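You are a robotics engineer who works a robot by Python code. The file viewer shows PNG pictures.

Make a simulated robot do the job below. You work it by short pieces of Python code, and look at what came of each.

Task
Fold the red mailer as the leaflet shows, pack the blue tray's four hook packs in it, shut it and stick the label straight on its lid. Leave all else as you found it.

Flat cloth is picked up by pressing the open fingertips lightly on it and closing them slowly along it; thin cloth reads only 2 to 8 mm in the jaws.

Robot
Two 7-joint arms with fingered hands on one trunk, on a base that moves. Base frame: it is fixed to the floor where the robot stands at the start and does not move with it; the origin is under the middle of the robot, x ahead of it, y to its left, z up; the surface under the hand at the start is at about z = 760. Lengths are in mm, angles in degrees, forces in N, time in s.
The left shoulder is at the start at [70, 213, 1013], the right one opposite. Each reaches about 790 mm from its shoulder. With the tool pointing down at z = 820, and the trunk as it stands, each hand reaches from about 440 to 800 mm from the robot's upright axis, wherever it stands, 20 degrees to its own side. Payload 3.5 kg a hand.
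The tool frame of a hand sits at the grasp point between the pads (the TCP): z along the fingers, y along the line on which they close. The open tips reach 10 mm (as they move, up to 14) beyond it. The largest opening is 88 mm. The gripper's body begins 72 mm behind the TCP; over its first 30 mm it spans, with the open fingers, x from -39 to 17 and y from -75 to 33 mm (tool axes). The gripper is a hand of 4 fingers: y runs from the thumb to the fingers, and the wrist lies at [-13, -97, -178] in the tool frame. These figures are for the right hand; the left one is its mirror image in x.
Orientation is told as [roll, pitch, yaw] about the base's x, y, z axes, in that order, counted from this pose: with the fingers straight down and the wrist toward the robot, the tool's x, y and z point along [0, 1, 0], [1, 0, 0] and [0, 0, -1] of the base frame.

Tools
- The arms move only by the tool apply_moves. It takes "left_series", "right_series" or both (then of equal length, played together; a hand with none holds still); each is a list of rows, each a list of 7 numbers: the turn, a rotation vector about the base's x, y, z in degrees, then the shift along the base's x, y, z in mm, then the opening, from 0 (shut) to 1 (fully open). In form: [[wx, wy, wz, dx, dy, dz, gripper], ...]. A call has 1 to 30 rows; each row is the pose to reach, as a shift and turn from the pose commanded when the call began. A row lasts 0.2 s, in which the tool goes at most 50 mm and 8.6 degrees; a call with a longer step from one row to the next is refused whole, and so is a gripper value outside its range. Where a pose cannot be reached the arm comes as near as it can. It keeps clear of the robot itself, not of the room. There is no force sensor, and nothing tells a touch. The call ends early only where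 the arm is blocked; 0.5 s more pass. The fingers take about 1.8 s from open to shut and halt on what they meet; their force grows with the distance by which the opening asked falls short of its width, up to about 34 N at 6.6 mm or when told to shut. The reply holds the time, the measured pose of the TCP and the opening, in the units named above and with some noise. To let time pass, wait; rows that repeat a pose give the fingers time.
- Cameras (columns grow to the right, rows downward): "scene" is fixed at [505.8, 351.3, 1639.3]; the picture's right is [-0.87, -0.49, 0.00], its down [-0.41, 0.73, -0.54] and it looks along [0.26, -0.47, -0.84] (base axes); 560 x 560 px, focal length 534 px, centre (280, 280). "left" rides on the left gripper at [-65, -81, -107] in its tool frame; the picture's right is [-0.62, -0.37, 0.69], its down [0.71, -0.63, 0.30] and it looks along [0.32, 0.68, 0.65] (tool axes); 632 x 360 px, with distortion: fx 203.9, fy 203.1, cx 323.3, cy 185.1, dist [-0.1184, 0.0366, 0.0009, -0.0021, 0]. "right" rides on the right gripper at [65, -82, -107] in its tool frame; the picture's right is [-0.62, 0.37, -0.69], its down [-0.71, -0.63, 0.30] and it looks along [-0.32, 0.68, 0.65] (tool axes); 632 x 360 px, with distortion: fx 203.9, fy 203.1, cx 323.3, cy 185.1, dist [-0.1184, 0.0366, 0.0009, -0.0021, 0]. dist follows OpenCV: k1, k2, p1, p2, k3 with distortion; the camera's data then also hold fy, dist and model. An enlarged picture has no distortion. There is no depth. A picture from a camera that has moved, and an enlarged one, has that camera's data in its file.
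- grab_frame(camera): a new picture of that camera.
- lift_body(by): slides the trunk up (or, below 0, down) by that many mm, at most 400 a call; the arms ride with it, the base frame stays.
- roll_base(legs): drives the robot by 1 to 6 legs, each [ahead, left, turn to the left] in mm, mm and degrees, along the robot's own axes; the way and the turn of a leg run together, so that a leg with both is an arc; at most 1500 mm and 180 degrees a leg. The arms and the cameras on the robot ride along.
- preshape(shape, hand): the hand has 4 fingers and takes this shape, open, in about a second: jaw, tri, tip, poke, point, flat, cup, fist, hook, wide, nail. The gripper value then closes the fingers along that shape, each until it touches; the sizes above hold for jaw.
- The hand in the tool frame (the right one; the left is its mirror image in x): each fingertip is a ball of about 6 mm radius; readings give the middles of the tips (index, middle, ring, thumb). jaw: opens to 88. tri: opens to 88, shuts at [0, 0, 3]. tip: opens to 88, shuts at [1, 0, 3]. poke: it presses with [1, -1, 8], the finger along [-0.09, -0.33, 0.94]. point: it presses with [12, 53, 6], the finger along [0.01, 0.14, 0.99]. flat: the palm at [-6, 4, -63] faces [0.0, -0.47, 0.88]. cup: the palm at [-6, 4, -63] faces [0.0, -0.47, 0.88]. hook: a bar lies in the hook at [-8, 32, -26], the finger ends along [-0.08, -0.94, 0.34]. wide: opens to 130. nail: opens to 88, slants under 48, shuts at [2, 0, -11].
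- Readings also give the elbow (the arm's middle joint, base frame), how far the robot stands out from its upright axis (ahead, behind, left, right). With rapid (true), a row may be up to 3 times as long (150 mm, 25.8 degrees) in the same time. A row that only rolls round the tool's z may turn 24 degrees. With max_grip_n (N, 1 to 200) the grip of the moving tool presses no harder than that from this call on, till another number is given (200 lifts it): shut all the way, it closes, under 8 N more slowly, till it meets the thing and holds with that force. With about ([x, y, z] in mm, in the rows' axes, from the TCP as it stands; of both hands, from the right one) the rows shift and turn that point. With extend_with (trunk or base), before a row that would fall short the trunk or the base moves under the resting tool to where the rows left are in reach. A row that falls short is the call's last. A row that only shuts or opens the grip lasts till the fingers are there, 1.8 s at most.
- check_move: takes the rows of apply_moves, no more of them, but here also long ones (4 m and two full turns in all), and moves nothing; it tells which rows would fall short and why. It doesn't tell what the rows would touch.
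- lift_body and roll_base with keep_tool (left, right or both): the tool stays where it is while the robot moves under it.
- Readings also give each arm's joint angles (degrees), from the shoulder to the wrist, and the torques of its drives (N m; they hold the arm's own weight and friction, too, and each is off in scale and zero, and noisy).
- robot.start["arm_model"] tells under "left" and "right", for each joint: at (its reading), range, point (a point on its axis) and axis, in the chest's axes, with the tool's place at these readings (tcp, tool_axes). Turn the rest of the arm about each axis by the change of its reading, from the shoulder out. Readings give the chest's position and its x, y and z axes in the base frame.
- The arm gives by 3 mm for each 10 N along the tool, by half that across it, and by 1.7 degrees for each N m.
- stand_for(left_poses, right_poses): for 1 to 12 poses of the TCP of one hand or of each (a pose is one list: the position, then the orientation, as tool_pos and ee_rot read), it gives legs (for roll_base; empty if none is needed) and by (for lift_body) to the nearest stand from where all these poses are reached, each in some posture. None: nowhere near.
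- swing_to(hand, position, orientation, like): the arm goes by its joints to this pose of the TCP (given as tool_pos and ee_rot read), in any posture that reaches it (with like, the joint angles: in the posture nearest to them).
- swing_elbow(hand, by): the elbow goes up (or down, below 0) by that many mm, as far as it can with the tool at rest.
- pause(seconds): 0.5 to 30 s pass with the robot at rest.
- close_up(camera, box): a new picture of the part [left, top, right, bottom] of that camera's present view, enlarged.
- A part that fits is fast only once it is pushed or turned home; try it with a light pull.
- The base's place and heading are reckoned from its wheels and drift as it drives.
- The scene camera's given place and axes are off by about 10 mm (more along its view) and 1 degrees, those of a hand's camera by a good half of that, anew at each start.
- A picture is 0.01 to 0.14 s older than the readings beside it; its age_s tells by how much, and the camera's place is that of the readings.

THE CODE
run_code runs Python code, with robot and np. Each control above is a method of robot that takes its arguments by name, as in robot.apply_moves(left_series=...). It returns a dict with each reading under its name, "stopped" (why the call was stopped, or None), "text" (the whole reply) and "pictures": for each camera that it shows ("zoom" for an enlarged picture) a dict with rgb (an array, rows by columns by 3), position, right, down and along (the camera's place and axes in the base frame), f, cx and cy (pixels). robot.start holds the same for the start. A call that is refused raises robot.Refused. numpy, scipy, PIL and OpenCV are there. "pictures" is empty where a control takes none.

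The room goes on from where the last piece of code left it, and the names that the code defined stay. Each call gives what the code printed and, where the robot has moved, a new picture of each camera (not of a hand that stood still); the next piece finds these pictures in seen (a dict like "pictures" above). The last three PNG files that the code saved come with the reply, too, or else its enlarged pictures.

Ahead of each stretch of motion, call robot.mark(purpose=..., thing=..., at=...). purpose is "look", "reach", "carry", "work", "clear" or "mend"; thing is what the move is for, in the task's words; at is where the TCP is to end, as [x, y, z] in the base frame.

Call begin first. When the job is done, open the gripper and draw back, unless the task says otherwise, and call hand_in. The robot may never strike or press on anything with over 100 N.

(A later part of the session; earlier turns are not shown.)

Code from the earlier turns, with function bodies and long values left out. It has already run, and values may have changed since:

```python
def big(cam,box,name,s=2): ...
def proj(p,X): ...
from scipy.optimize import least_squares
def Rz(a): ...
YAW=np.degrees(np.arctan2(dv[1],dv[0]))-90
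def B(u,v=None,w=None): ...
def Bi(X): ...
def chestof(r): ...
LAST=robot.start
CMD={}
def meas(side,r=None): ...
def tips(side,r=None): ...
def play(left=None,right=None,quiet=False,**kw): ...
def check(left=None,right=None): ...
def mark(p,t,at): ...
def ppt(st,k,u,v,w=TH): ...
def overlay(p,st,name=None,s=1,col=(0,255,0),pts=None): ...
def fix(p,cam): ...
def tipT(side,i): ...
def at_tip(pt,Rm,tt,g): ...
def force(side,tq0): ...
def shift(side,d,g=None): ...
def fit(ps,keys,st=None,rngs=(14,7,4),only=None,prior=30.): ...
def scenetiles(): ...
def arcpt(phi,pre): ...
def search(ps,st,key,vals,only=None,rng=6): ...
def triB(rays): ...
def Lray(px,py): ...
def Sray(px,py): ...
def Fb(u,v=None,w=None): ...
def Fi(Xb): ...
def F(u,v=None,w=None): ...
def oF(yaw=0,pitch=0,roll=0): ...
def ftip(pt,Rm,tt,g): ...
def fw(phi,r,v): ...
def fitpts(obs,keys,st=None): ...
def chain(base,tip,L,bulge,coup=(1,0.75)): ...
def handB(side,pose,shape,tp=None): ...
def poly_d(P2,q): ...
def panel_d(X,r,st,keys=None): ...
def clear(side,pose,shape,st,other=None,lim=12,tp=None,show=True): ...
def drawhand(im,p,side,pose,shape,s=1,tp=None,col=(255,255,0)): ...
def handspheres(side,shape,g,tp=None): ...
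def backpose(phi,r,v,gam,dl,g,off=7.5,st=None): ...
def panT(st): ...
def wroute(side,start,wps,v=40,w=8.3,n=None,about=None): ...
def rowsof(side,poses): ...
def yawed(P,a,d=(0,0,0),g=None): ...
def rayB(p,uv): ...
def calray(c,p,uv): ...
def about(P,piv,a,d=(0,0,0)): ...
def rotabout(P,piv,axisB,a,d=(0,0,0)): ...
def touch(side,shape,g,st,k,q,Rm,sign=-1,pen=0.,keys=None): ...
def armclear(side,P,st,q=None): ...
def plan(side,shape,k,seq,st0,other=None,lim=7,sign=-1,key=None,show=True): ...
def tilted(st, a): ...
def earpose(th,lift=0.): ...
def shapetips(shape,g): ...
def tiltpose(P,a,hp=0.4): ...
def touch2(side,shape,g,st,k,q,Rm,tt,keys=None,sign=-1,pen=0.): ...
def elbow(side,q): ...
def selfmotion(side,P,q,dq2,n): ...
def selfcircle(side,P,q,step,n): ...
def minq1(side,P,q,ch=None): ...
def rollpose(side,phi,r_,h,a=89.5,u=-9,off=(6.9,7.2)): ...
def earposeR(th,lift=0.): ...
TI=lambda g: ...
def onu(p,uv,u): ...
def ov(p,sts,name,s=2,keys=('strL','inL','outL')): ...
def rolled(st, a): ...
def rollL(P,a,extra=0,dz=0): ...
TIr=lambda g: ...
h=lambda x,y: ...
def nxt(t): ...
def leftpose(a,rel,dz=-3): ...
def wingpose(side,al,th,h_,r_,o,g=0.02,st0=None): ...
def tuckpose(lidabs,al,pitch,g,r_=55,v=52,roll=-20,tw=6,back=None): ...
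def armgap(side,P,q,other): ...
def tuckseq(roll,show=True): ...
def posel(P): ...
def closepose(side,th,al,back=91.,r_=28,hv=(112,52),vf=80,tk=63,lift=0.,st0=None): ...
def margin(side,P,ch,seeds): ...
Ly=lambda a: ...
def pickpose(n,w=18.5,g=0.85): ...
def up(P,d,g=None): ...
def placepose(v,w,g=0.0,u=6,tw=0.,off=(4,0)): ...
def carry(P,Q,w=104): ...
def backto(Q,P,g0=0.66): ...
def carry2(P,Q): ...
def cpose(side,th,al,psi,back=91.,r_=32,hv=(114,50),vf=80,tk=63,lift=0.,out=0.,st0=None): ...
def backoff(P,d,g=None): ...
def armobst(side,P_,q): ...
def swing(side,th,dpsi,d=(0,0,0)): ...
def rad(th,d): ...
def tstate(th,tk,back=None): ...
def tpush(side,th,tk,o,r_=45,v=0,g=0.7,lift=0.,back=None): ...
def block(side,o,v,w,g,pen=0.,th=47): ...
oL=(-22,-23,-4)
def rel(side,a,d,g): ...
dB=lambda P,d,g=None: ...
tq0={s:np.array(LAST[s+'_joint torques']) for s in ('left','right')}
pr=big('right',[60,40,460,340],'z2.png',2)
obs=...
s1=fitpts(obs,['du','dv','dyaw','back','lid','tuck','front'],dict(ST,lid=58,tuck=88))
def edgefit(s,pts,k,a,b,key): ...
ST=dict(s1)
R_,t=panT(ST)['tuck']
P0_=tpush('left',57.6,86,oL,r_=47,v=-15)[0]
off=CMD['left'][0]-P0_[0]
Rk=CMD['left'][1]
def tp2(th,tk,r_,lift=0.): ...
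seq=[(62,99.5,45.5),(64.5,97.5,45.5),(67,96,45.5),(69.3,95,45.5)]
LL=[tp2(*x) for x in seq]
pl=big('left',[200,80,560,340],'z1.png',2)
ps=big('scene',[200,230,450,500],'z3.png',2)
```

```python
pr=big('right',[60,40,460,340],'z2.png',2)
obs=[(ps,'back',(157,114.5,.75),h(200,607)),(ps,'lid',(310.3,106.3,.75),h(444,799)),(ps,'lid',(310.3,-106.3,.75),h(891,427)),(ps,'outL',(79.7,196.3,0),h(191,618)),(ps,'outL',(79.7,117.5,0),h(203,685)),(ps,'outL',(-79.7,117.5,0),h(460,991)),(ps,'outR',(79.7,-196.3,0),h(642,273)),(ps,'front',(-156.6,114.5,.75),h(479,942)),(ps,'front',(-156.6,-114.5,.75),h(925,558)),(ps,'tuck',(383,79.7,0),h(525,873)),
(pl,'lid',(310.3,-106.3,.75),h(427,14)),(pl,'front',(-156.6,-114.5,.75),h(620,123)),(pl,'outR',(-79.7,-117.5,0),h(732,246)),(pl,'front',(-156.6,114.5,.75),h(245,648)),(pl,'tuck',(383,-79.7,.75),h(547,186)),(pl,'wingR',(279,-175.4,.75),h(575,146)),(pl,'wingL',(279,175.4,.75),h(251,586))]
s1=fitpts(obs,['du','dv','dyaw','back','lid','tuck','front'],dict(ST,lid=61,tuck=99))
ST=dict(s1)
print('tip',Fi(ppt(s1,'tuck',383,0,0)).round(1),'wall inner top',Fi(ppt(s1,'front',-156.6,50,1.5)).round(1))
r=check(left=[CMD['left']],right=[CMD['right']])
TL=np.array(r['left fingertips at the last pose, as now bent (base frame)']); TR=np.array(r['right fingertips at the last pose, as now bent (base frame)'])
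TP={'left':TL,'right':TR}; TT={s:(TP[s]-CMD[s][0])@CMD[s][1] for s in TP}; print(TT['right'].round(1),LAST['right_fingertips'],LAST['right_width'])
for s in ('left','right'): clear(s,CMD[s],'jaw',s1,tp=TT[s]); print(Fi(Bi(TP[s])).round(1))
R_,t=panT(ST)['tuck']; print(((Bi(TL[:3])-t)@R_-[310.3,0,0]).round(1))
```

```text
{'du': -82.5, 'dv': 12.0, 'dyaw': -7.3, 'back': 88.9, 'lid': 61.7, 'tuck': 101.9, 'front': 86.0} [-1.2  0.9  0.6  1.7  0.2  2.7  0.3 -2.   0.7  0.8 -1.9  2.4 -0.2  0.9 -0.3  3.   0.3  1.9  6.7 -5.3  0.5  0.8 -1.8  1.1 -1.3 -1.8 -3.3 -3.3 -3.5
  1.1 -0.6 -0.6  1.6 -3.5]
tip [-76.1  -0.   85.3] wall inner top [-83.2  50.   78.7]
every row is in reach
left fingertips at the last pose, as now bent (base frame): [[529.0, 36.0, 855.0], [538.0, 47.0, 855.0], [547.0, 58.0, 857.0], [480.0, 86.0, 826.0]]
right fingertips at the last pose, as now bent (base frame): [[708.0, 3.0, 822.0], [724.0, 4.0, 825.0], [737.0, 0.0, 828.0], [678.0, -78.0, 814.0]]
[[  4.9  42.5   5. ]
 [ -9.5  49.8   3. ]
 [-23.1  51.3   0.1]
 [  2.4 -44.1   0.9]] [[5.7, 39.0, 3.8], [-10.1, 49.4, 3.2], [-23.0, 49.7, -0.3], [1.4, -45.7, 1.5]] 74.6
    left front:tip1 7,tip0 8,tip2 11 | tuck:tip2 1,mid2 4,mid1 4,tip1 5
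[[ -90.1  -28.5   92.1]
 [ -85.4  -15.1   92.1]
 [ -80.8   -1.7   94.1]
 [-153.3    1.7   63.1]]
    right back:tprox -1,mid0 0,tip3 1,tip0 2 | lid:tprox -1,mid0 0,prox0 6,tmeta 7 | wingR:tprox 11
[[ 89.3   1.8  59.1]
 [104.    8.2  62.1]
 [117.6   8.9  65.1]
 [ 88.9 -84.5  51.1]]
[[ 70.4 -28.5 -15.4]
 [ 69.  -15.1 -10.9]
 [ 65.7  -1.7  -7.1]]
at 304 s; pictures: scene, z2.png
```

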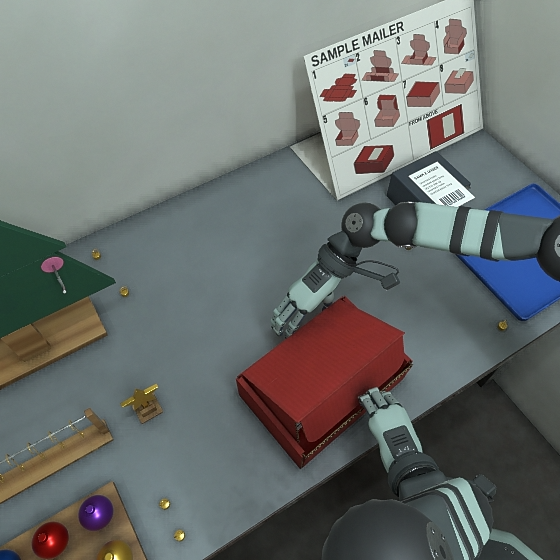

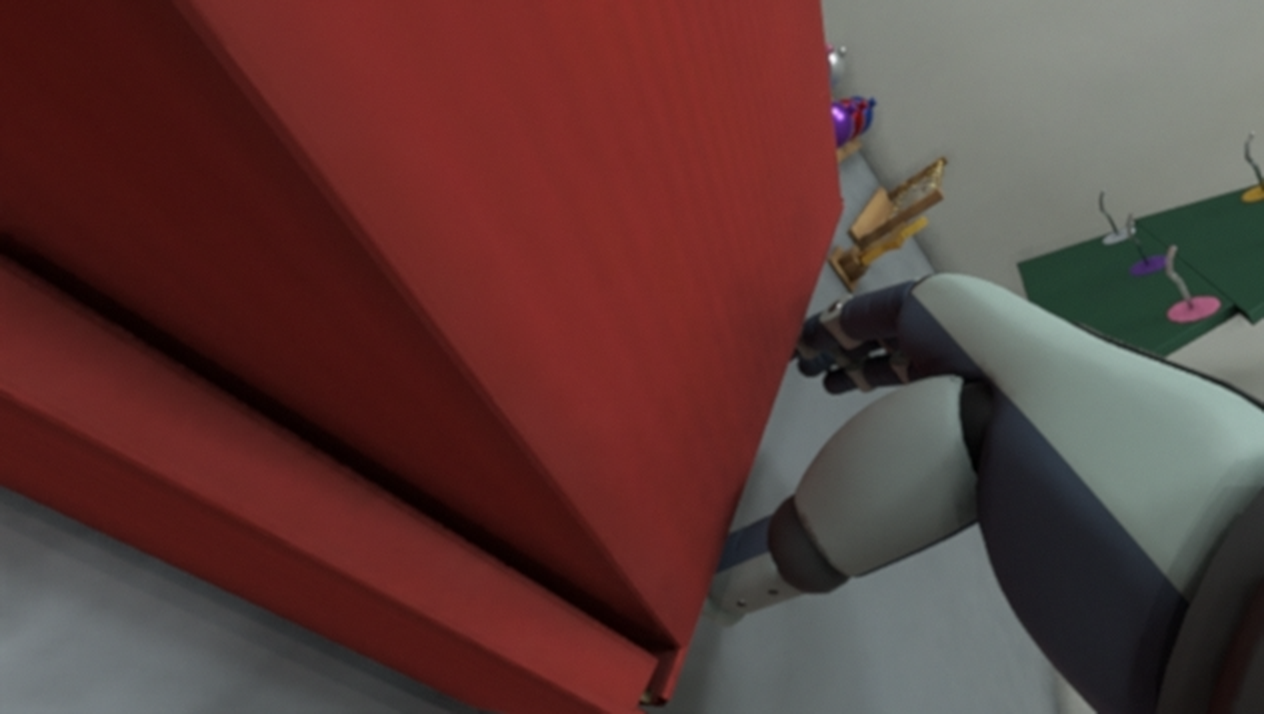

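```python
thn=ST['back']+ST['lid']-90; print(thn)
tpR=np.array([[5.2,48.9,2.2],[-9.8,49.4,3.2],[-23,49.7,-0.3],[0.1,-50.5,1.6]])
def hookpose(o,th,v=8,w=62,gap=0.,tp=tpR):
    s=tstate(th,100); Rm=oF(*o); u=130.
    for i in range(60):
        P=(F(u,v,w)-Rm@tp[0],Rm,1.0); X,r,N=handB('right',P,'jaw',tp); m=np.array([not n.startswith('t') or n in('tip0','tip1','tip2') for n in N])
        D=panel_d(X,r,s,['back','lid']); d=min(x[m].min() for x in D.values())-gap
        if abs(d)<0.05: break
        u-=d
    dt=min(x[~m].min() for x in D.values()); R_,t=panT(s)['lid']; q=(Bi(P[0]+Rm@tp[3])-t)@R_-[157,0,0]
    return P,s,dt,q
q=np.array(LAST['right_joint angles'])
for o in ((87,-8,0),(88,0,0),(88,8,0),(87,16,0),(84,22,0),(78,27,0),(70,31,0),(62,34,0),(54,36,0),(46,38,0),(46,38,10),(46,34,0),(46,30,0)):
    P_,s,dt,ql=hookpose(o,thn); m,q=margin('right',P_,chestof(LAST),[q]); print(o,Fi(Bi(P_[0])).round(1),'thumb gap %.1f'%dt,ql.round(),round(m),q.round(),end=''); clear('right',P_,'jaw',s,tp=tpR,lim=6,other=(CMD['left'],'jaw'))
clear('right',CMD['right'],'jaw',ST,tp=tpR,lim=6); print(Fi(Bi(CMD['right'][0])),Fi(Bi(CMD['right'][0]+CMD['right'][1]@tpR[0])))
```

```text
60.62122180292744
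(87, -8, 0) [ 91.8 -40.9  57.4] thumb gap -1.2 [-23. -91.  23.] 29 [100.  20.  44.  54.   3. -50. -92.]    right back:tprox -1,mid0 0,tip3 1,tip0 2 | lid:tprox -1,mid0 0,tmeta 4
(88, 0, 0) [ 92.1 -41.1  64.2] thumb gap 0.1 [-17. -92.  10.] 27 [104.  15.  40.  52.   8. -52. -92.]    right back:mid0 0,tprox 0,tip0 1,tip3 2 | lid:mid0 0,tprox 0,tip3 5
(88, 8, 0) [ 91.9 -40.3  71. ] thumb gap 2.3 [-10. -90.  -2.] 25 [106.   9.  34.  50.  11. -54. -89.]    right back:mid0 0,tip0 1,tip3 2 | lid:mid0 0,tip3 3,tip0 6
(87, 16, 0) [ 91.1 -38.6  77.6] thumb gap 5.9 [ -2. -88. -13.] 23 [109.   1.  22.  48.   2. -57. -77.]    right back:mid0 0,tip0 1,tip3 6 | lid:mid0 0,tip0 6,tip3 6
(84, 22, 0) [ 88.8 -36.8  82.4] thumb gap 12.0 [  7. -84. -19.] 20 [109.  -3.  19.  46.   7. -59. -74.]    right back:mid0 0,tip0 1 | lid:mid0 1,tip0 6
(78, 27, 0) [ 84.2 -34.7  86.2] thumb gap 14.3 [ 19. -79. -21.] 16 [110.  -7.  15.  44.   7. -61. -66.]    right back:mid0 0,tip0 1 | lid:mid0 1,tip0 6
(70, 31, 0) [ 78.3 -32.1  89.1] thumb gap 14.0 [ 32. -74. -21.] 13 [110. -10.  11.  43.   5. -63. -55.]    right back:mid0 0,tip0 1 | lid:mid0 1,tip0 6
(62, 34, 0) [ 72.9 -29.1  91.2] thumb gap 12.7 [ 43. -67. -20.] 11 [109. -12.   7.  40.   2. -66. -43.]    right back:mid0 0,tip0 0 | lid:mid0 1,tip0 5
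(54, 36, 0) [ 68.4 -26.   92.5] thumb gap 10.8 [ 52. -60. -18.] 10 [108. -13.   5.  38.  -0. -69. -33.]    right back:tip0 0,mid0 1 | lid:mid0 1,tip0 6
(46, 38, 0) [ 64.6 -22.4  93.8] thumb gap 9.5 [ 60. -52. -16.] 9 [106. -14.   3.  34.  -2. -72. -23.]    right back:tip0 0,mid0 1 | lid:mid0 2,tip0 6
(46, 38, 10) [ 64.4 -23.   93.1] thumb gap 8.7 [ 60. -52. -16.] -6 [ 98. -10.   8.  19.  -1. -82. -21.]    right back:tip0 0,mid0 3 | lid:mid0 4
(46, 34, 0) [ 63.1 -23.9  91.2] thumb gap 3.2 [ 60. -55. -10.] 11 [111. -12.  11.  45.  10. -63. -33.]    right back:tip0 0,mid0 1 | lid:mid0 1,tip3 3,tip0 6
(46, 30, 0) [ 61.7 -25.3  88.4] thumb gap -3.2 [ 59. -57.  -4.] 16 [112.  -7.  27.  49.  33. -53. -52.]    right back:tip0 0,mid0 0 | lid:tip3 -3,mid0 1,tip0 5
    right back:mid0 0,tprox 0,tip0 2,tip3 3 | lid:mid0 0,tprox 1,tmeta 6
[ 92.79 -41.07  58.15] [89.29  7.81 62.78]
at 304 s; pictures: none, as the robot has not moved
```

```python
os_=[(88,-1,0),(88,6,0),(87,13,0),(85,20,0),(80,25,0),(73,28.5,0),(66,31,0),(59,32.5,0),(52,33.5,0),(46,33,0)]
RR=[hookpose(o,thn,gap=0.5)[0] for o in os_]
for o in os_[-4:]: print(o,hookpose(o,thn,gap=0.5)[2:])
check(right=RR)
mark('reach','mailer lid',RR[-1][0])
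play(right=RR)
pl=big('left',[200,80,560,340],'z1.png',2)
pr=big('right',[60,40,460,340],'z2.png',2)
ps=big('scene',[200,230,450,500],'z3.png',2)
```

```text
(66, 31, 0) (np.float64(11.410968512725674), array([ 36.24, -71.63, -18.41]))
(59, 32.5, 0) (np.float64(8.793889360915326), array([ 45.38, -66.21, -15.79]))
(52, 33.5, 0) (np.float64(6.005340787231988), array([ 53.29, -60.2 , -13.01]))
(46, 33, 0) (np.float64(1.8408856485547673), array([ 59.21, -55.27,  -8.84]))
every row is in reach
right fingertips at the last pose, as now bent (base frame): [[703.0, 7.0, 827.0], [715.0, -3.0, 824.0], [723.0, -14.0, 826.0], [639.0, -26.0, 877.0]]
right jaw box [-20.7 -19.2  90.1] err [ 2.2  1.  -0.3] rot [ 0.1 -0.2 -0.3] w 84.4 q [107. -12.  26.  35.  44. -61. -62.]
   tips tool [[5.6, 42.0, 4.3], [-10.1, 49.4, 3.2], [-23.0, 49.7, -0.3], [0.9, -49.8, 0.5]] box [[1.7, 5.7, 63.8], [16.8, -2.4, 60.7], [26.5, -11.2, 63.5], [-54.3, -44.6, 116.7]]
   tq [16.88, 0.62, 1.8, -3.82, -0.13, -0.52, 0.02]
at 309 s; pictures: scene, right, z1.png, z2.png, z3.png
```

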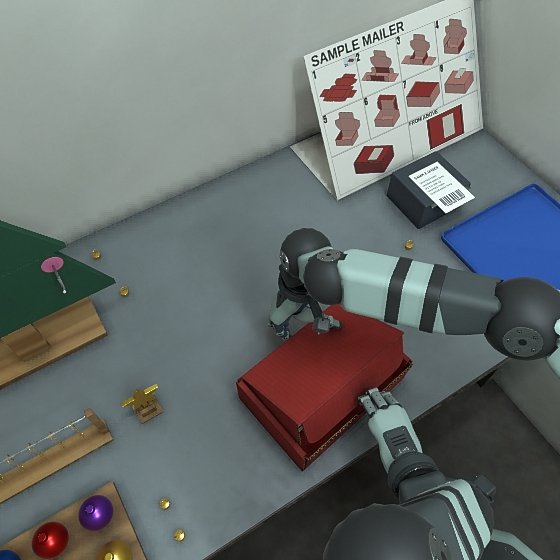

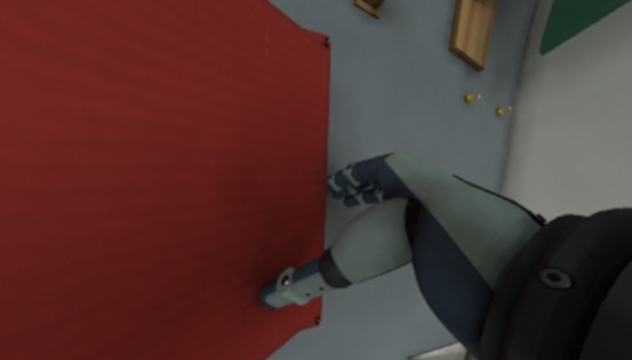

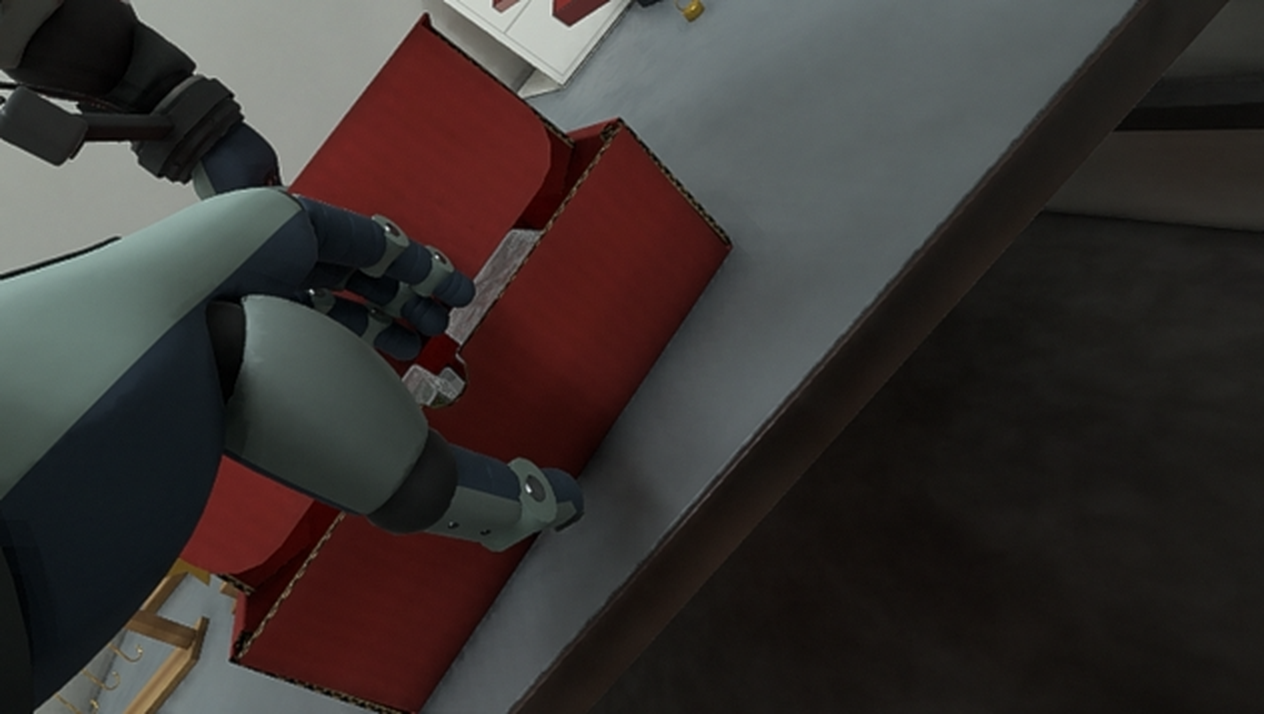

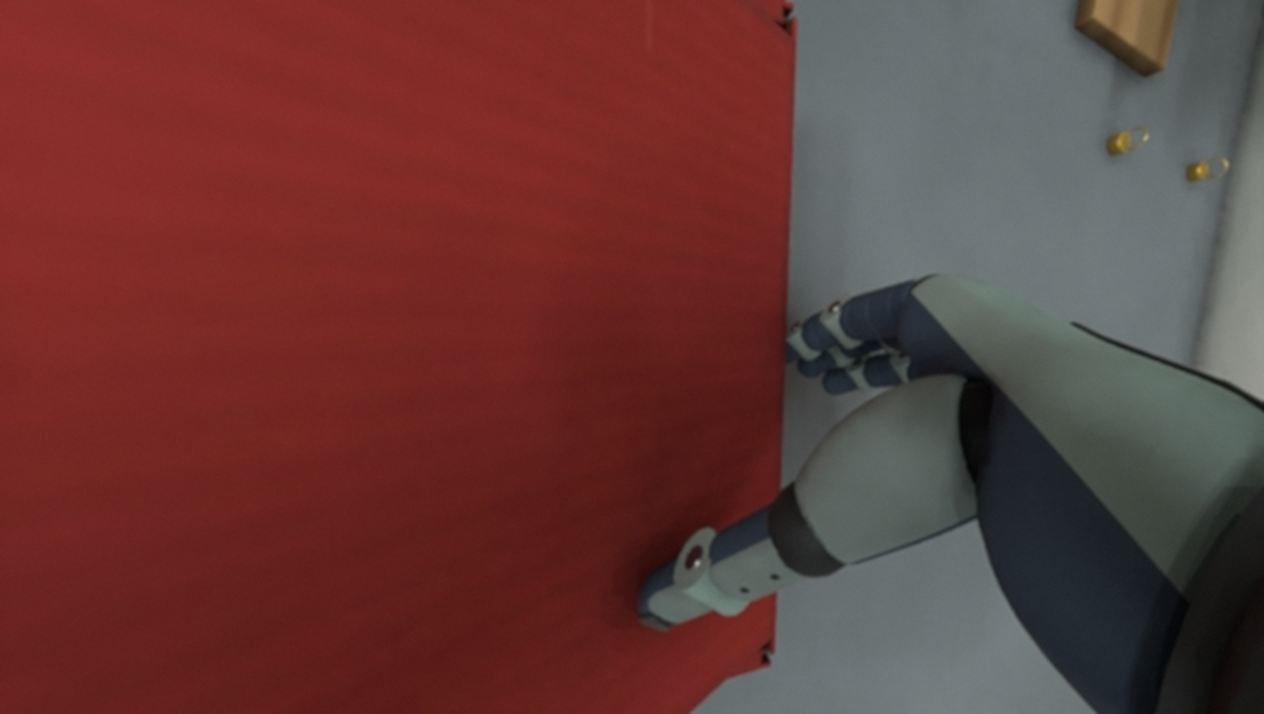

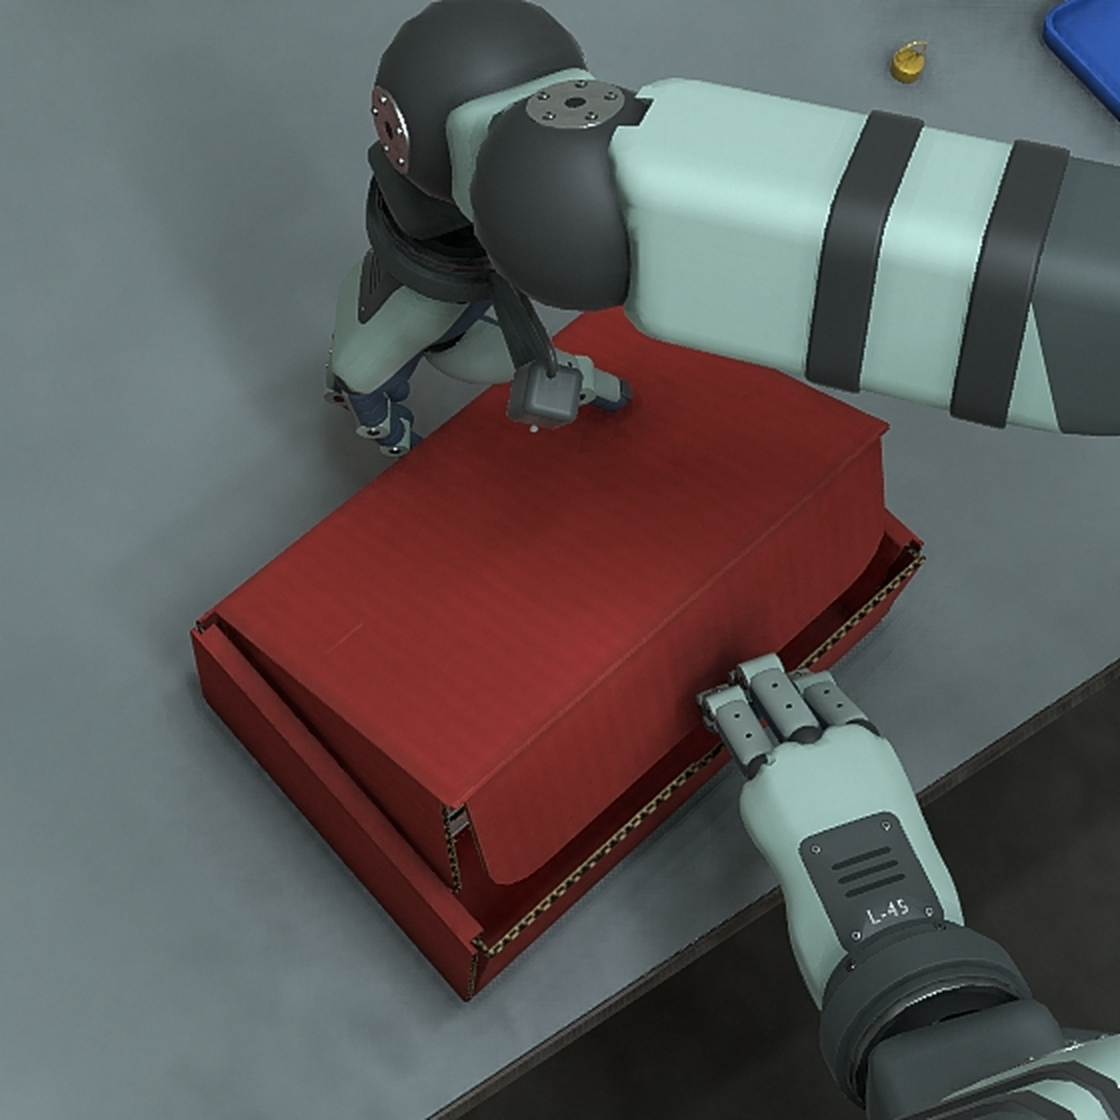

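```python
obs=[(ps,'lid',(310.3,106.3,.75),h(451,808)),(ps,'lid',(310.3,-106.3,.75),h(889,426)),(ps,'outL',(79.7,196.3,0),h(191,632)),(ps,'outL',(79.7,117.5,0),h(203,698)),(ps,'outL',(-79.7,117.5,0),h(469,1001)),(ps,'front',(-156.6,114.5,.75),h(487,952)),(ps,'front',(-156.6,-114.5,.75),h(925,557)),(ps,'tuck',(383,79.7,0),h(528,876)),
(pl,'lid',(310.3,-106.3,.75),h(424,13)),(pl,'front',(-156.6,-114.5,.75),h(621,123)),(pl,'outR',(-79.7,-117.5,0),h(733,246)),(pl,'front',(-156.6,114.5,.75),h(244,660)),(pl,'wingR',(279,-175.4,.75),h(574,146)),(pl,'wingL',(279,175.4,.75),h(248,595)),(pr,'outR',(79.7,-196.3,0),h(770,665)),(pr,'outL',(79.7,196.3,0),h(792,3))]
s1=fitpts(obs,['du','dv','dyaw','back','lid','tuck'],dict(ST)); ST=dict(s1)
print('tip',Fi(ppt(s1,'tuck',383,0,0)).round(1))
C0=dict(CMD); tpR2=np.array(LAST['right_fingertips']); piv=C0['right'][0]+C0['right'][1]@tpR2[0]
axP=(Rz(-YAW)@C0['right'][1][:,0])
def press(a): return rotabout(C0['right'],piv,axP,-a)
def lidangle(P_,tp):
    X=Bi(P_[0]+P_[1]@tp[3]); 
    f=lambda th:-((X-panT(tstate(th,90))['lid'][1])@panT(tstate(th,90))['lid'][0])[2]-6.5
    from scipy.optimize import brentq
    return brentq(f,40,110)
for a in (0,2,5,8,11,14,17,20,23,25):
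    P_=press(a); th=lidangle(P_,tpR2); print(a,round(th,1),Fi(Bi(P_[0]+P_[1]@tpR2[3])).round(),end=''); clear('right',P_,'jaw',tstate(max(th,60),95),tp=tpR2,lim=5)
```

```text
{'du': -84.4, 'dv': 14.8, 'dyaw': -5.8, 'back': 89.4, 'lid': 60.4, 'tuck': 105.2} [ 0.6  2.9 -0.3  2.1 -0.3 -0.2  0.2  2.6 -2.2  3.3  0.3  4.2 -0.8  1.9  5.5 -5.7 -0.   1.4 -2.5  2.1 -2.6 -1.1 -3.  -3.8 -1.6 -1.   0.3 -3.6 -0.2
  1.7  0.2  2.4]
tip [-72.7  -0.   86.2]
0 57.0 [ 34. -57. 117.]    right back:tip0 -2,mid0 -0 | lid:mid0 0,tip3 3,tip0 3
2 59.9 [ 33. -59. 115.]    right back:tip0 -2,mid0 -0 | lid:tip3 -0,mid0 -0,tip0 3
5 64.4 [ 31. -60. 110.]    right back:tip0 -2,mid0 -1 | lid:mid0 -1,tip3 -1,tip0 3
8 68.9 [ 29. -62. 106.]    right back:tip0 -2,mid0 -1 | lid:mid0 -1,tip3 -1,tip0 3
11 73.6 [ 28. -63. 102.]    right back:mid0 -2,tip0 -2 | lid:mid0 -2,tip3 -0,tip0 3
14 78.4 [ 27. -65.  97.]    right back:mid0 -2,tip0 -2 | lid:mid0 -2,tip3 -1,tip0 2
17 83.2 [ 25. -66.  93.]    right back:mid0 -3,tip0 -2 | lid:mid0 -3,tip3 -1,tip0 2
20 88.1 [ 24. -67.  88.]    right back:mid0 -4,tip0 -2 | lid:mid0 -3,tip3 -1,tip0 2
23 92.9 [ 24. -68.  84.]    right back:mid0 -4,tip0 -3 | lid:mid0 -4,tip3 -1,tip0 2
25 96.1 [ 23. -68.  81.]    right back:mid0 -4,tip0 -3 | lid:mid0 -4,tip3 -1,tip0 2
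at 309 s; pictures: none, as the robot has not moved
```

```python
def press(a): return dB(rotabout(C0['right'],piv,axP,-a),(a*0.17,0,0))
RR=[press(a) for a in (2.5,5,7.5,10,12)]
print([round(lidangle(P_,tpR2),1) for P_ in RR])
check(right=RR)
mark('work','mailer lid',RR[-1][0])
play(right=RR)
pl=big('left',[200,80,560,340],'z1.png',2)
ps=big('scene',[200,230,450,500],'z3.png',2)
```

```text
[60.4, 64.0, 67.7, 71.5, 74.7]
every row is in reach
right fingertips at the last pose, as now bent (base frame): [[704.0, 7.0, 827.0], [717.0, -3.0, 826.0], [724.0, -14.0, 828.0], [630.0, -34.0, 863.0]]
right jaw box [-25.4 -21.7  85.9] err [-0.9  1.7  2.9] rot [-0.2  0.4 -0.2] w 80.0 q [113.   4.  45.  60.  44. -34. -61.]
   tips tool [[4.6, 40.1, 4.8], [-10.1, 49.4, 3.2], [-23.0, 49.7, -0.3], [-0.1, -52.5, -0.2]] box [[-0.5, 4.1, 66.8], [15.9, -1.7, 64.9], [25.1, -10.8, 68.0], [-63.5, -52.1, 105.4]]
   tq [14.25, 0.56, 2.98, -2.34, -0.11, -0.07, 0.0]
at 311 s; pictures: scene, right, z1.png, z3.png
```

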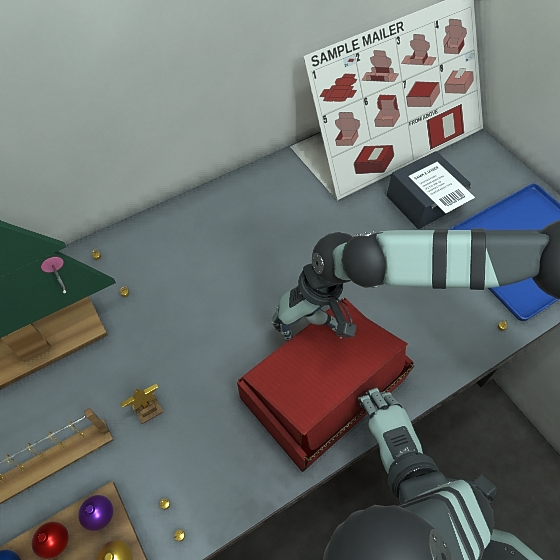

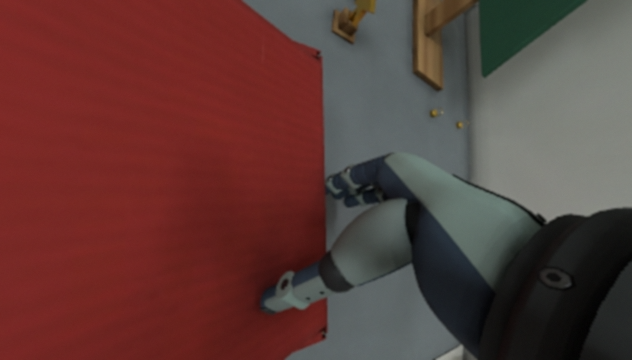

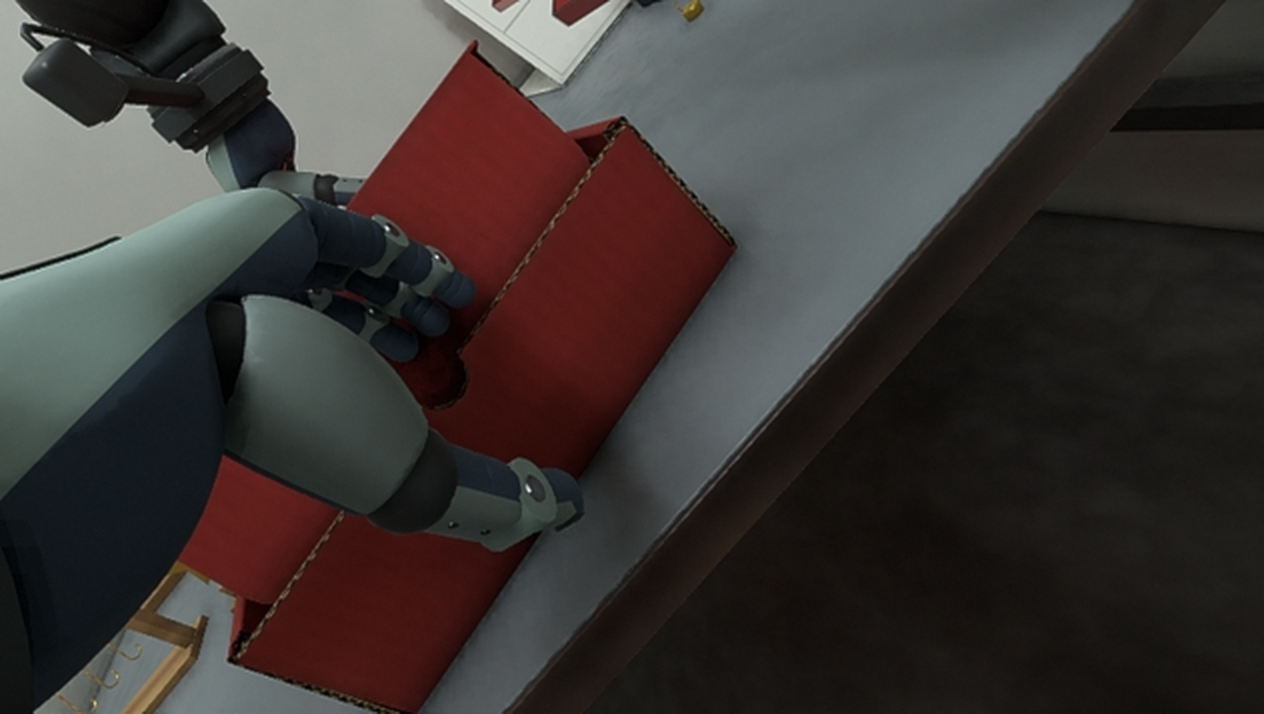

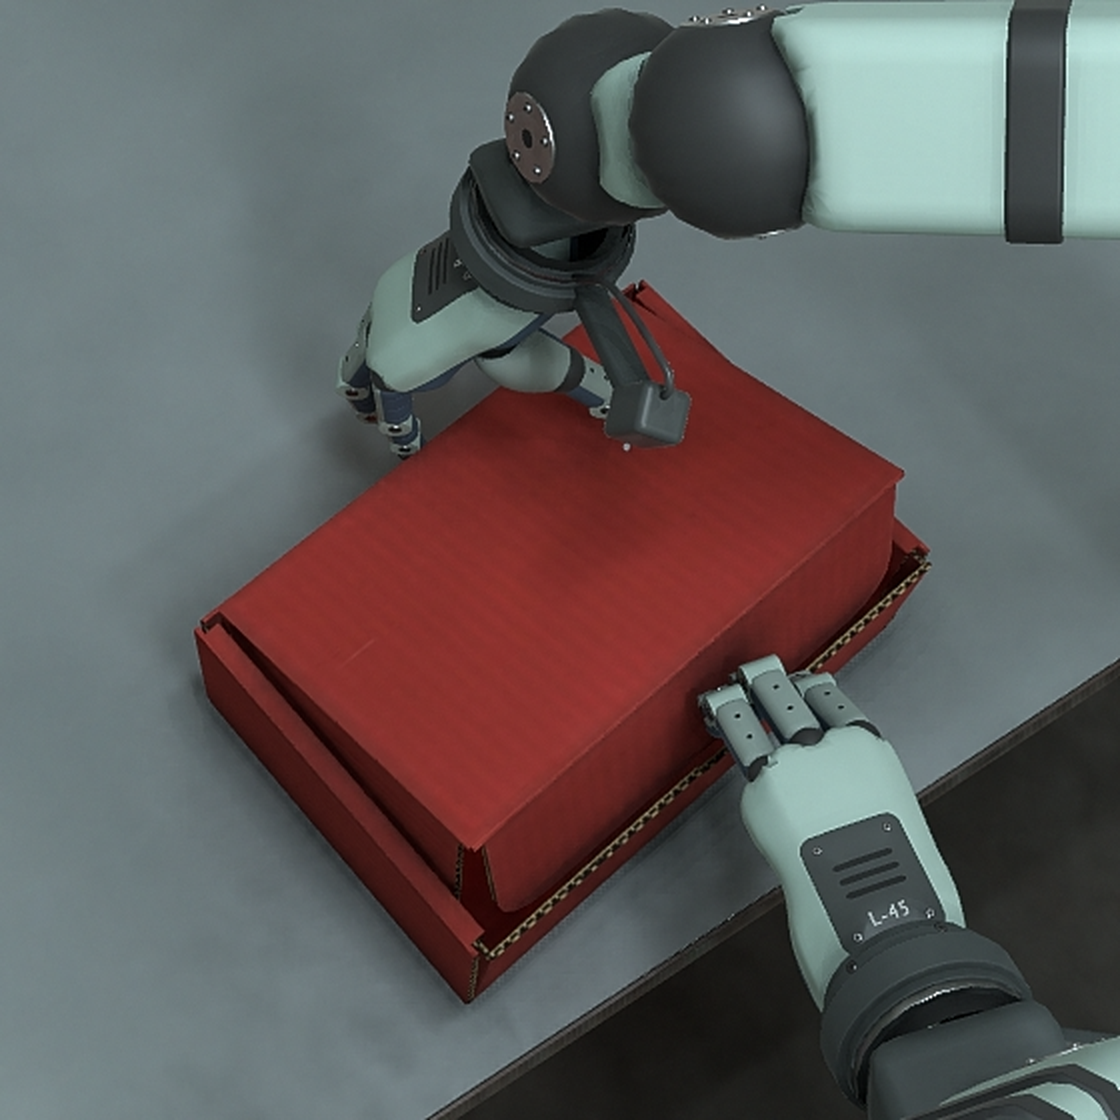

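```python
obs=[(ps,'lid',(310.3,106.3,.75),h(470,850)),(ps,'lid',(310.3,-106.3,.75),h(904,471)),(ps,'outL',(79.7,196.3,0),h(194,633)),(ps,'outL',(79.7,117.5,0),h(207,699)),(ps,'outL',(-79.7,117.5,0),h(469,1003)),(ps,'front',(-156.6,114.5,.75),h(487,954)),(ps,'front',(-156.6,-114.5,.75),h(930,565)),(ps,'outR',(79.7,-196.3,0),h(644,281)),(ps,'back',(157,114.5,.75),h(204,620)),
(pl,'lid',(310.3,-106.3,.75),h(473,41)),(pl,'front',(-156.6,-114.5,.75),h(625,121)),(pl,'outR',(-79.7,-117.5,0),h(737,246)),(pl,'front',(-156.6,114.5,.75),h(242,661))]
s1=fitpts(obs,['du','dv','dyaw','back','lid'],dict(ST,lid=69,tuck=97)); ST=dict(s1); thn=ST['back']+ST['lid']-90; print(thn)
def lpress(th,h_=138,v=-15,lift=0.):
    s=tstate(th,92); Rm=Rk; tt=shapetips('jaw',0.7)[1]*[-1,1,1]
    Rt,t0=panT(s)['lid']; P=(B(ppt(s,'lid',157+h_,v,-6))-Rm@tt,Rm,0.7)
    X,r,N=handB('left',P,'jaw'); m=np.array([n in('tip0','tip1','tip2') for n in N]); d=(-((X[m]-t0)@Rt)[:,2]-r[m]).min()
    return (P[0]+Rz(YAW)@(-Rt[:,2])*(lift-d),Rm,CMD['left'][2])
Lc=CMD['left']
LL=[dB(Lc,(-8,0,3)),dB(Lc,(-10,0,28)),dB(Lc,(-4,0,52)),lpress(thn,146,lift=15),lpress(thn,139,lift=3)]+[lpress(th) for th in (72,76.5,81,85,88,90,90.6)]
ths=[thn]*5+[72,76.5,81,85,88,90,90.6]
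for th,P_ in zip(ths,LL): print(Fi(Bi(P_[0])).round(1),end=''); clear('left',P_,'jaw',tstate(th,95),lim=10,other=(CMD['right'],'jaw'))
check(left=LL)
```

```text
{'du': -86.8, 'dv': 13.3, 'dyaw': -6.5, 'back': 88.4, 'lid': 69.4} [ 0.2 -0.7 -0.2  1.1  1.7 -2.3  1.3  0.6 -0.9  2.5  1.7  3.4  0.9  0.8 -0.5  0.4 -1.   1.  -0.5  0.2 -1.7  1.4 -1.5 -1.8 -1.9 -5.5]
67.74453807356329
[-125.1  -11.1   82.9]    left front:tip1 9 | tuck:tip2 3,tip1 7,mid2 7,mid1 7
[-127.1  -11.1  107.9]    left 
[-121.1  -11.1  131.9]    left 
[-81.7 -10.1 145.5]    left 
[-79.7 -10.1 131.7]    left lid:tip0 3,tip1 5,tip2 8 | tuck:tip0 6
[-84.2 -10.1 118.7]    left lid:tip0 0,tip1 1,tip2 4 | tuck:tip0 5
[-87.9 -10.1 108. ]    left lid:tip0 -0,tip1 1,tip2 4 | tuck:tip0 4
[-90.6 -10.1  97. ]    left lid:tip0 0,tip1 0,tip2 3 | tuck:tip0 4,tip1 10
[-92.3 -10.1  87.4]    left lid:tip1 0,tip0 0,tip2 3 | tuck:tip0 5,tip1 10
[-93.1 -10.1  80.2]    left lid:tip1 0,tip0 1,tip2 2 | tuck:tip0 5,tip1 10
[-93.4 -10.1  75.4]    left lid:tip1 0,tip0 1,tip2 2 | tuck:tip0 5,tip1 10
[-93.5 -10.1  74. ]    left lid:tip1 0,tip0 1,tip2 2 | tuck:tip0 5,tip1 10
every row is in reach
left fingertips at the last pose, as now bent (base frame): [[551.0, 30.0, 849.0], [560.0, 40.0, 849.0], [568.0, 52.0, 851.0], [502.0, 79.0, 820.0]]
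at 311 s; pictures: scene
```

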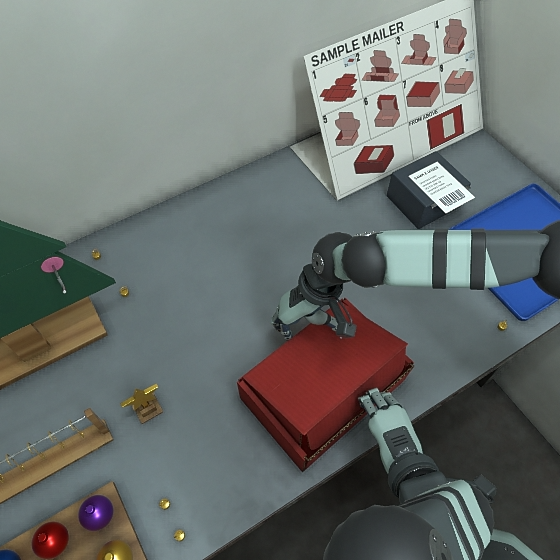

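```python
LL=LL[:3]+[dB(Lc,(14,0.5,65))]+LL[3:]
mark('work','mailer lid',LL[-1][0])
tq0={s:np.array(LAST[s+'_joint torques']) for s in ('left','right')}
play(left=LL)
pl=big('left',[200,60,560,340],'z1.png',2)
pr=big('right',[0,0,420,360],'z2.png',2)
ps=big('scene',[200,230,450,500],'z3.png',2)
print(force('left',tq0['left']).round(1))
```

```text
left jaw box [-181.4   16.5   75.1] err [-0.5  2.6  1.2] rot [ 0.  -0.1 -0.2] w 63.0 q [122.   3.  44. 129.  25.  57. -11.]
   tips tool [[-5.2, 37.0, 2.9], [9.3, 38.1, 2.9], [23.1, 37.8, 0.1], [-0.2, -38.8, 2.4]] box [[-153.1, -4.9, 87.3], [-145.0, 7.2, 86.9], [-139.3, 20.0, 88.4], [-212.1, 32.7, 57.7]]
   tq [7.55, 1.06, 3.29, 0.14, -0.22, -0.03, 0.1]
[-2.9 -1.3 -2.6]
at 316 s; pictures: scene, right, left, z1.png, z2.png, z3.png
```

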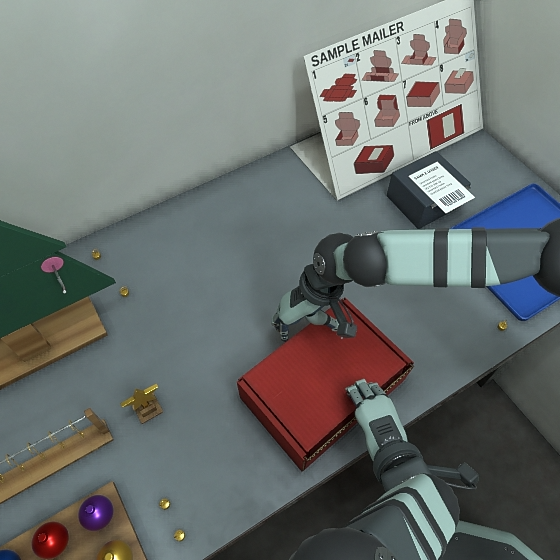

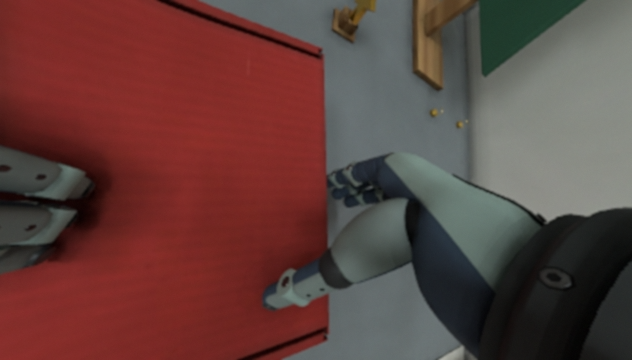

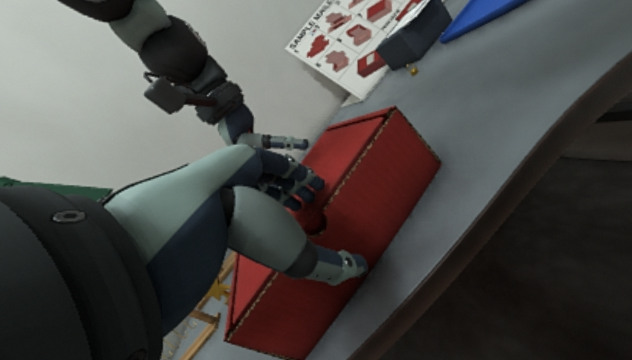

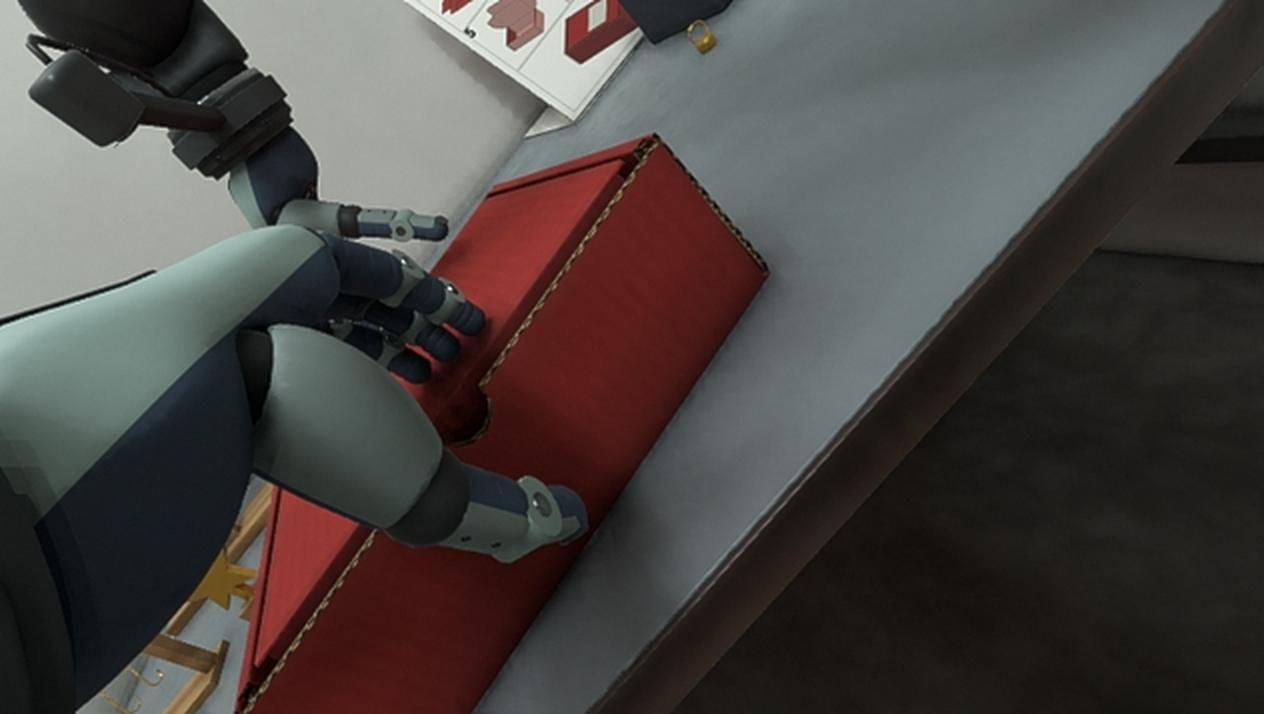

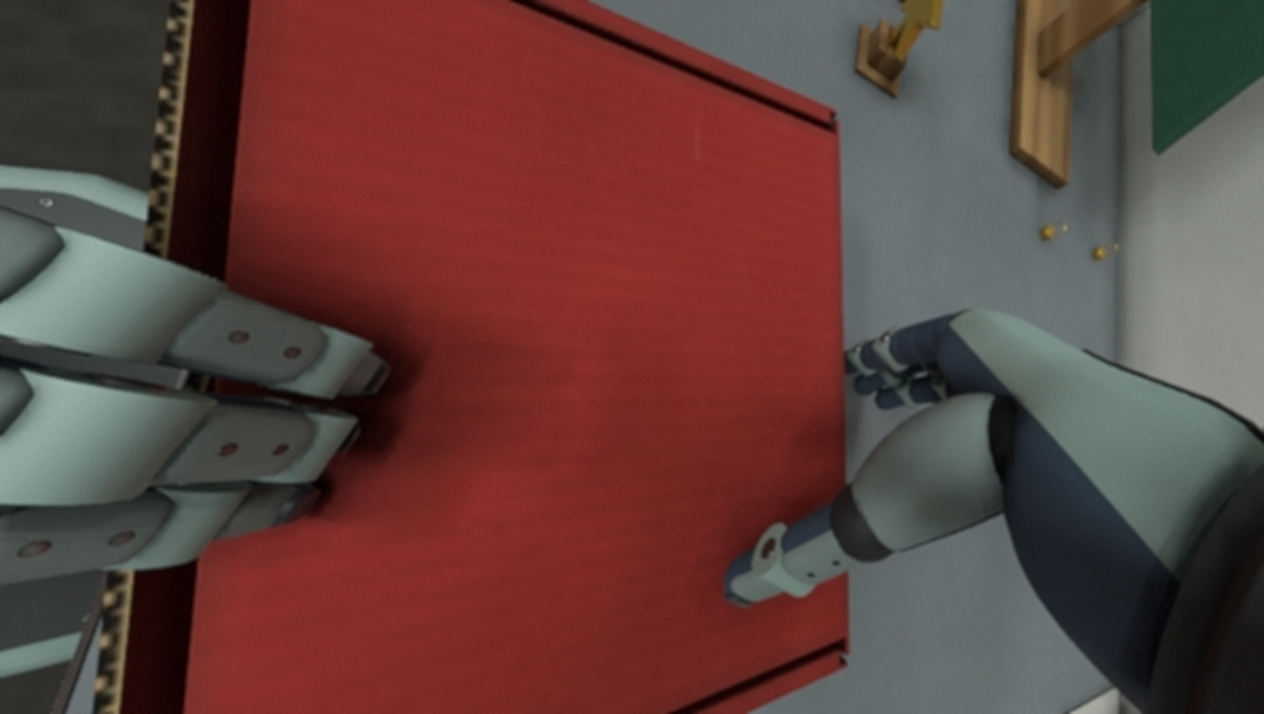

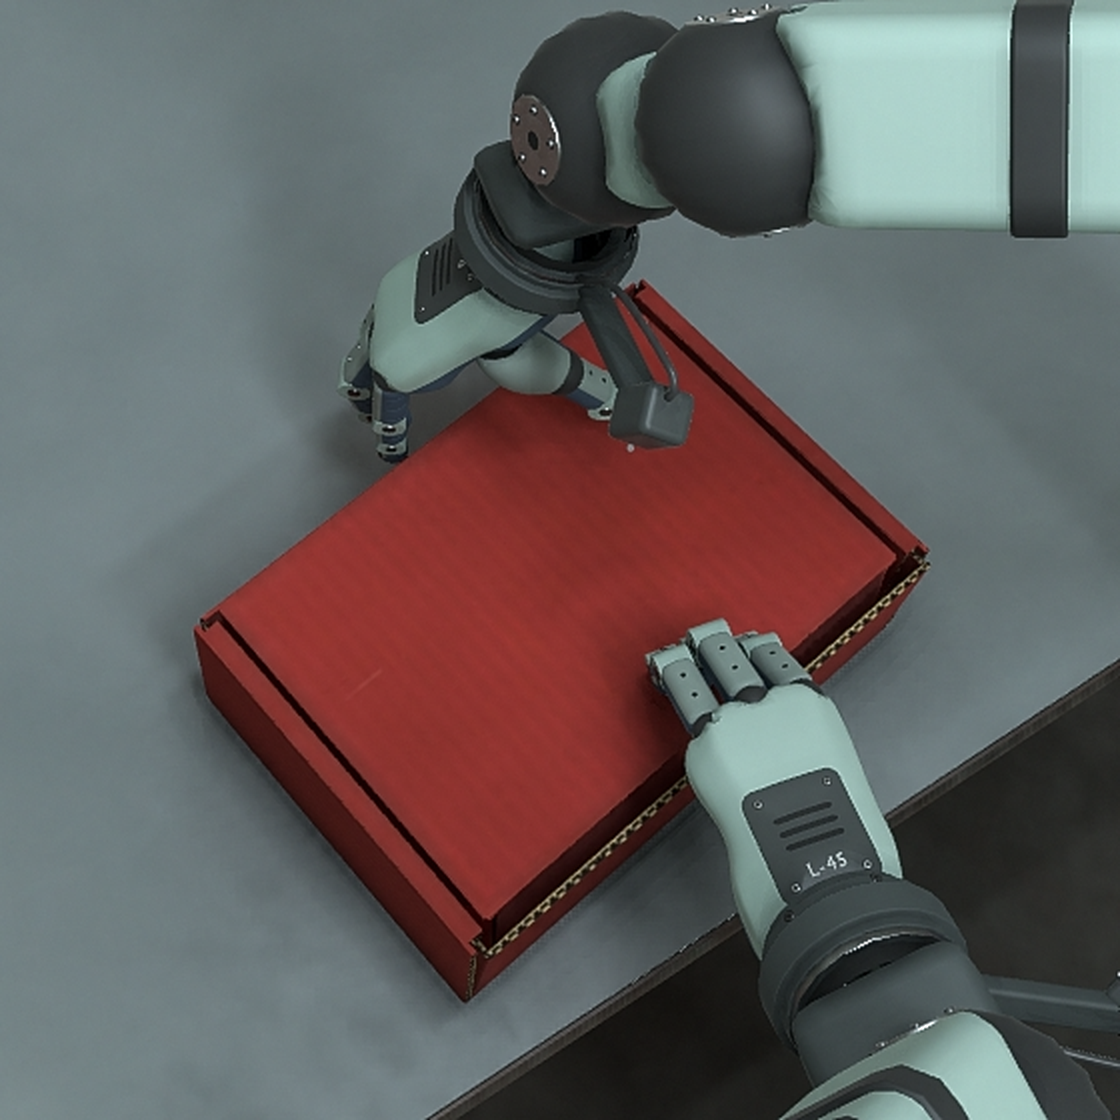

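```python
pa=big('left',[360,80,480,170],'z1.png',2)
pb=big('scene',[275,410,335,470],'z2.png',2)
pc=big('left',[200,270,330,360],'z3.png',2)
obs=[(ps,'lid',(310.3,106.3,0),h(487,920)),(ps,'lid',(310.3,-106.3,0),h(896,558)),(ps,'outL',(79.7,196.3,0),h(194,633)),(ps,'outL',(79.7,117.5,0),h(207,699)),(ps,'outL',(-79.7,117.5,0),h(468,1002)),(ps,'front',(-156.6,114.5,.75),h(486,953)),(ps,'front',(-156.6,-114.5,.75),h(930,565)),(ps,'outR',(79.7,-196.3,0),h(644,281)),(ps,'back',(157,114.5,.75),h(204,620)),
(pl,'lid',(310.3,-106.3,0),h(622,160)),(pl,'front',(-156.6,-114.5,.75),h(656,140)),(pl,'outR',(-79.7,-117.5,0),h(770,273)),(pl,'lid',(310.3,106.3,0),h(256,665)),(pr,'outR',(79.7,-196.3,0),h(846,666)),(pr,'outL',(79.7,196.3,0),h(836,112))]
s1=fitpts(obs,['du','dv','dyaw','back','lid','front'],dict(ST,lid=92,tuck=87)); print(s1['back']+s1['lid']-90)
```

```text
{'du': -86.6, 'dv': 13.8, 'dyaw': -6.7, 'back': 89.5, 'lid': 90.8, 'front': 86.8} [-0.   1.8  0.8  2.1  1.  -2.4  0.7  0.5 -1.4  3.2 -0.   2.9 -0.6  0.5 -0.6  0.8 -0.4  2.2 -1.  -0.3 -3.4 -1.  -2.6 -3.6  1.3 -4.5 -0.6  1.5 -0.4
  1.6]
90.29558383528266
at 320 s; pictures: z1.png, z2.png, z3.png
```

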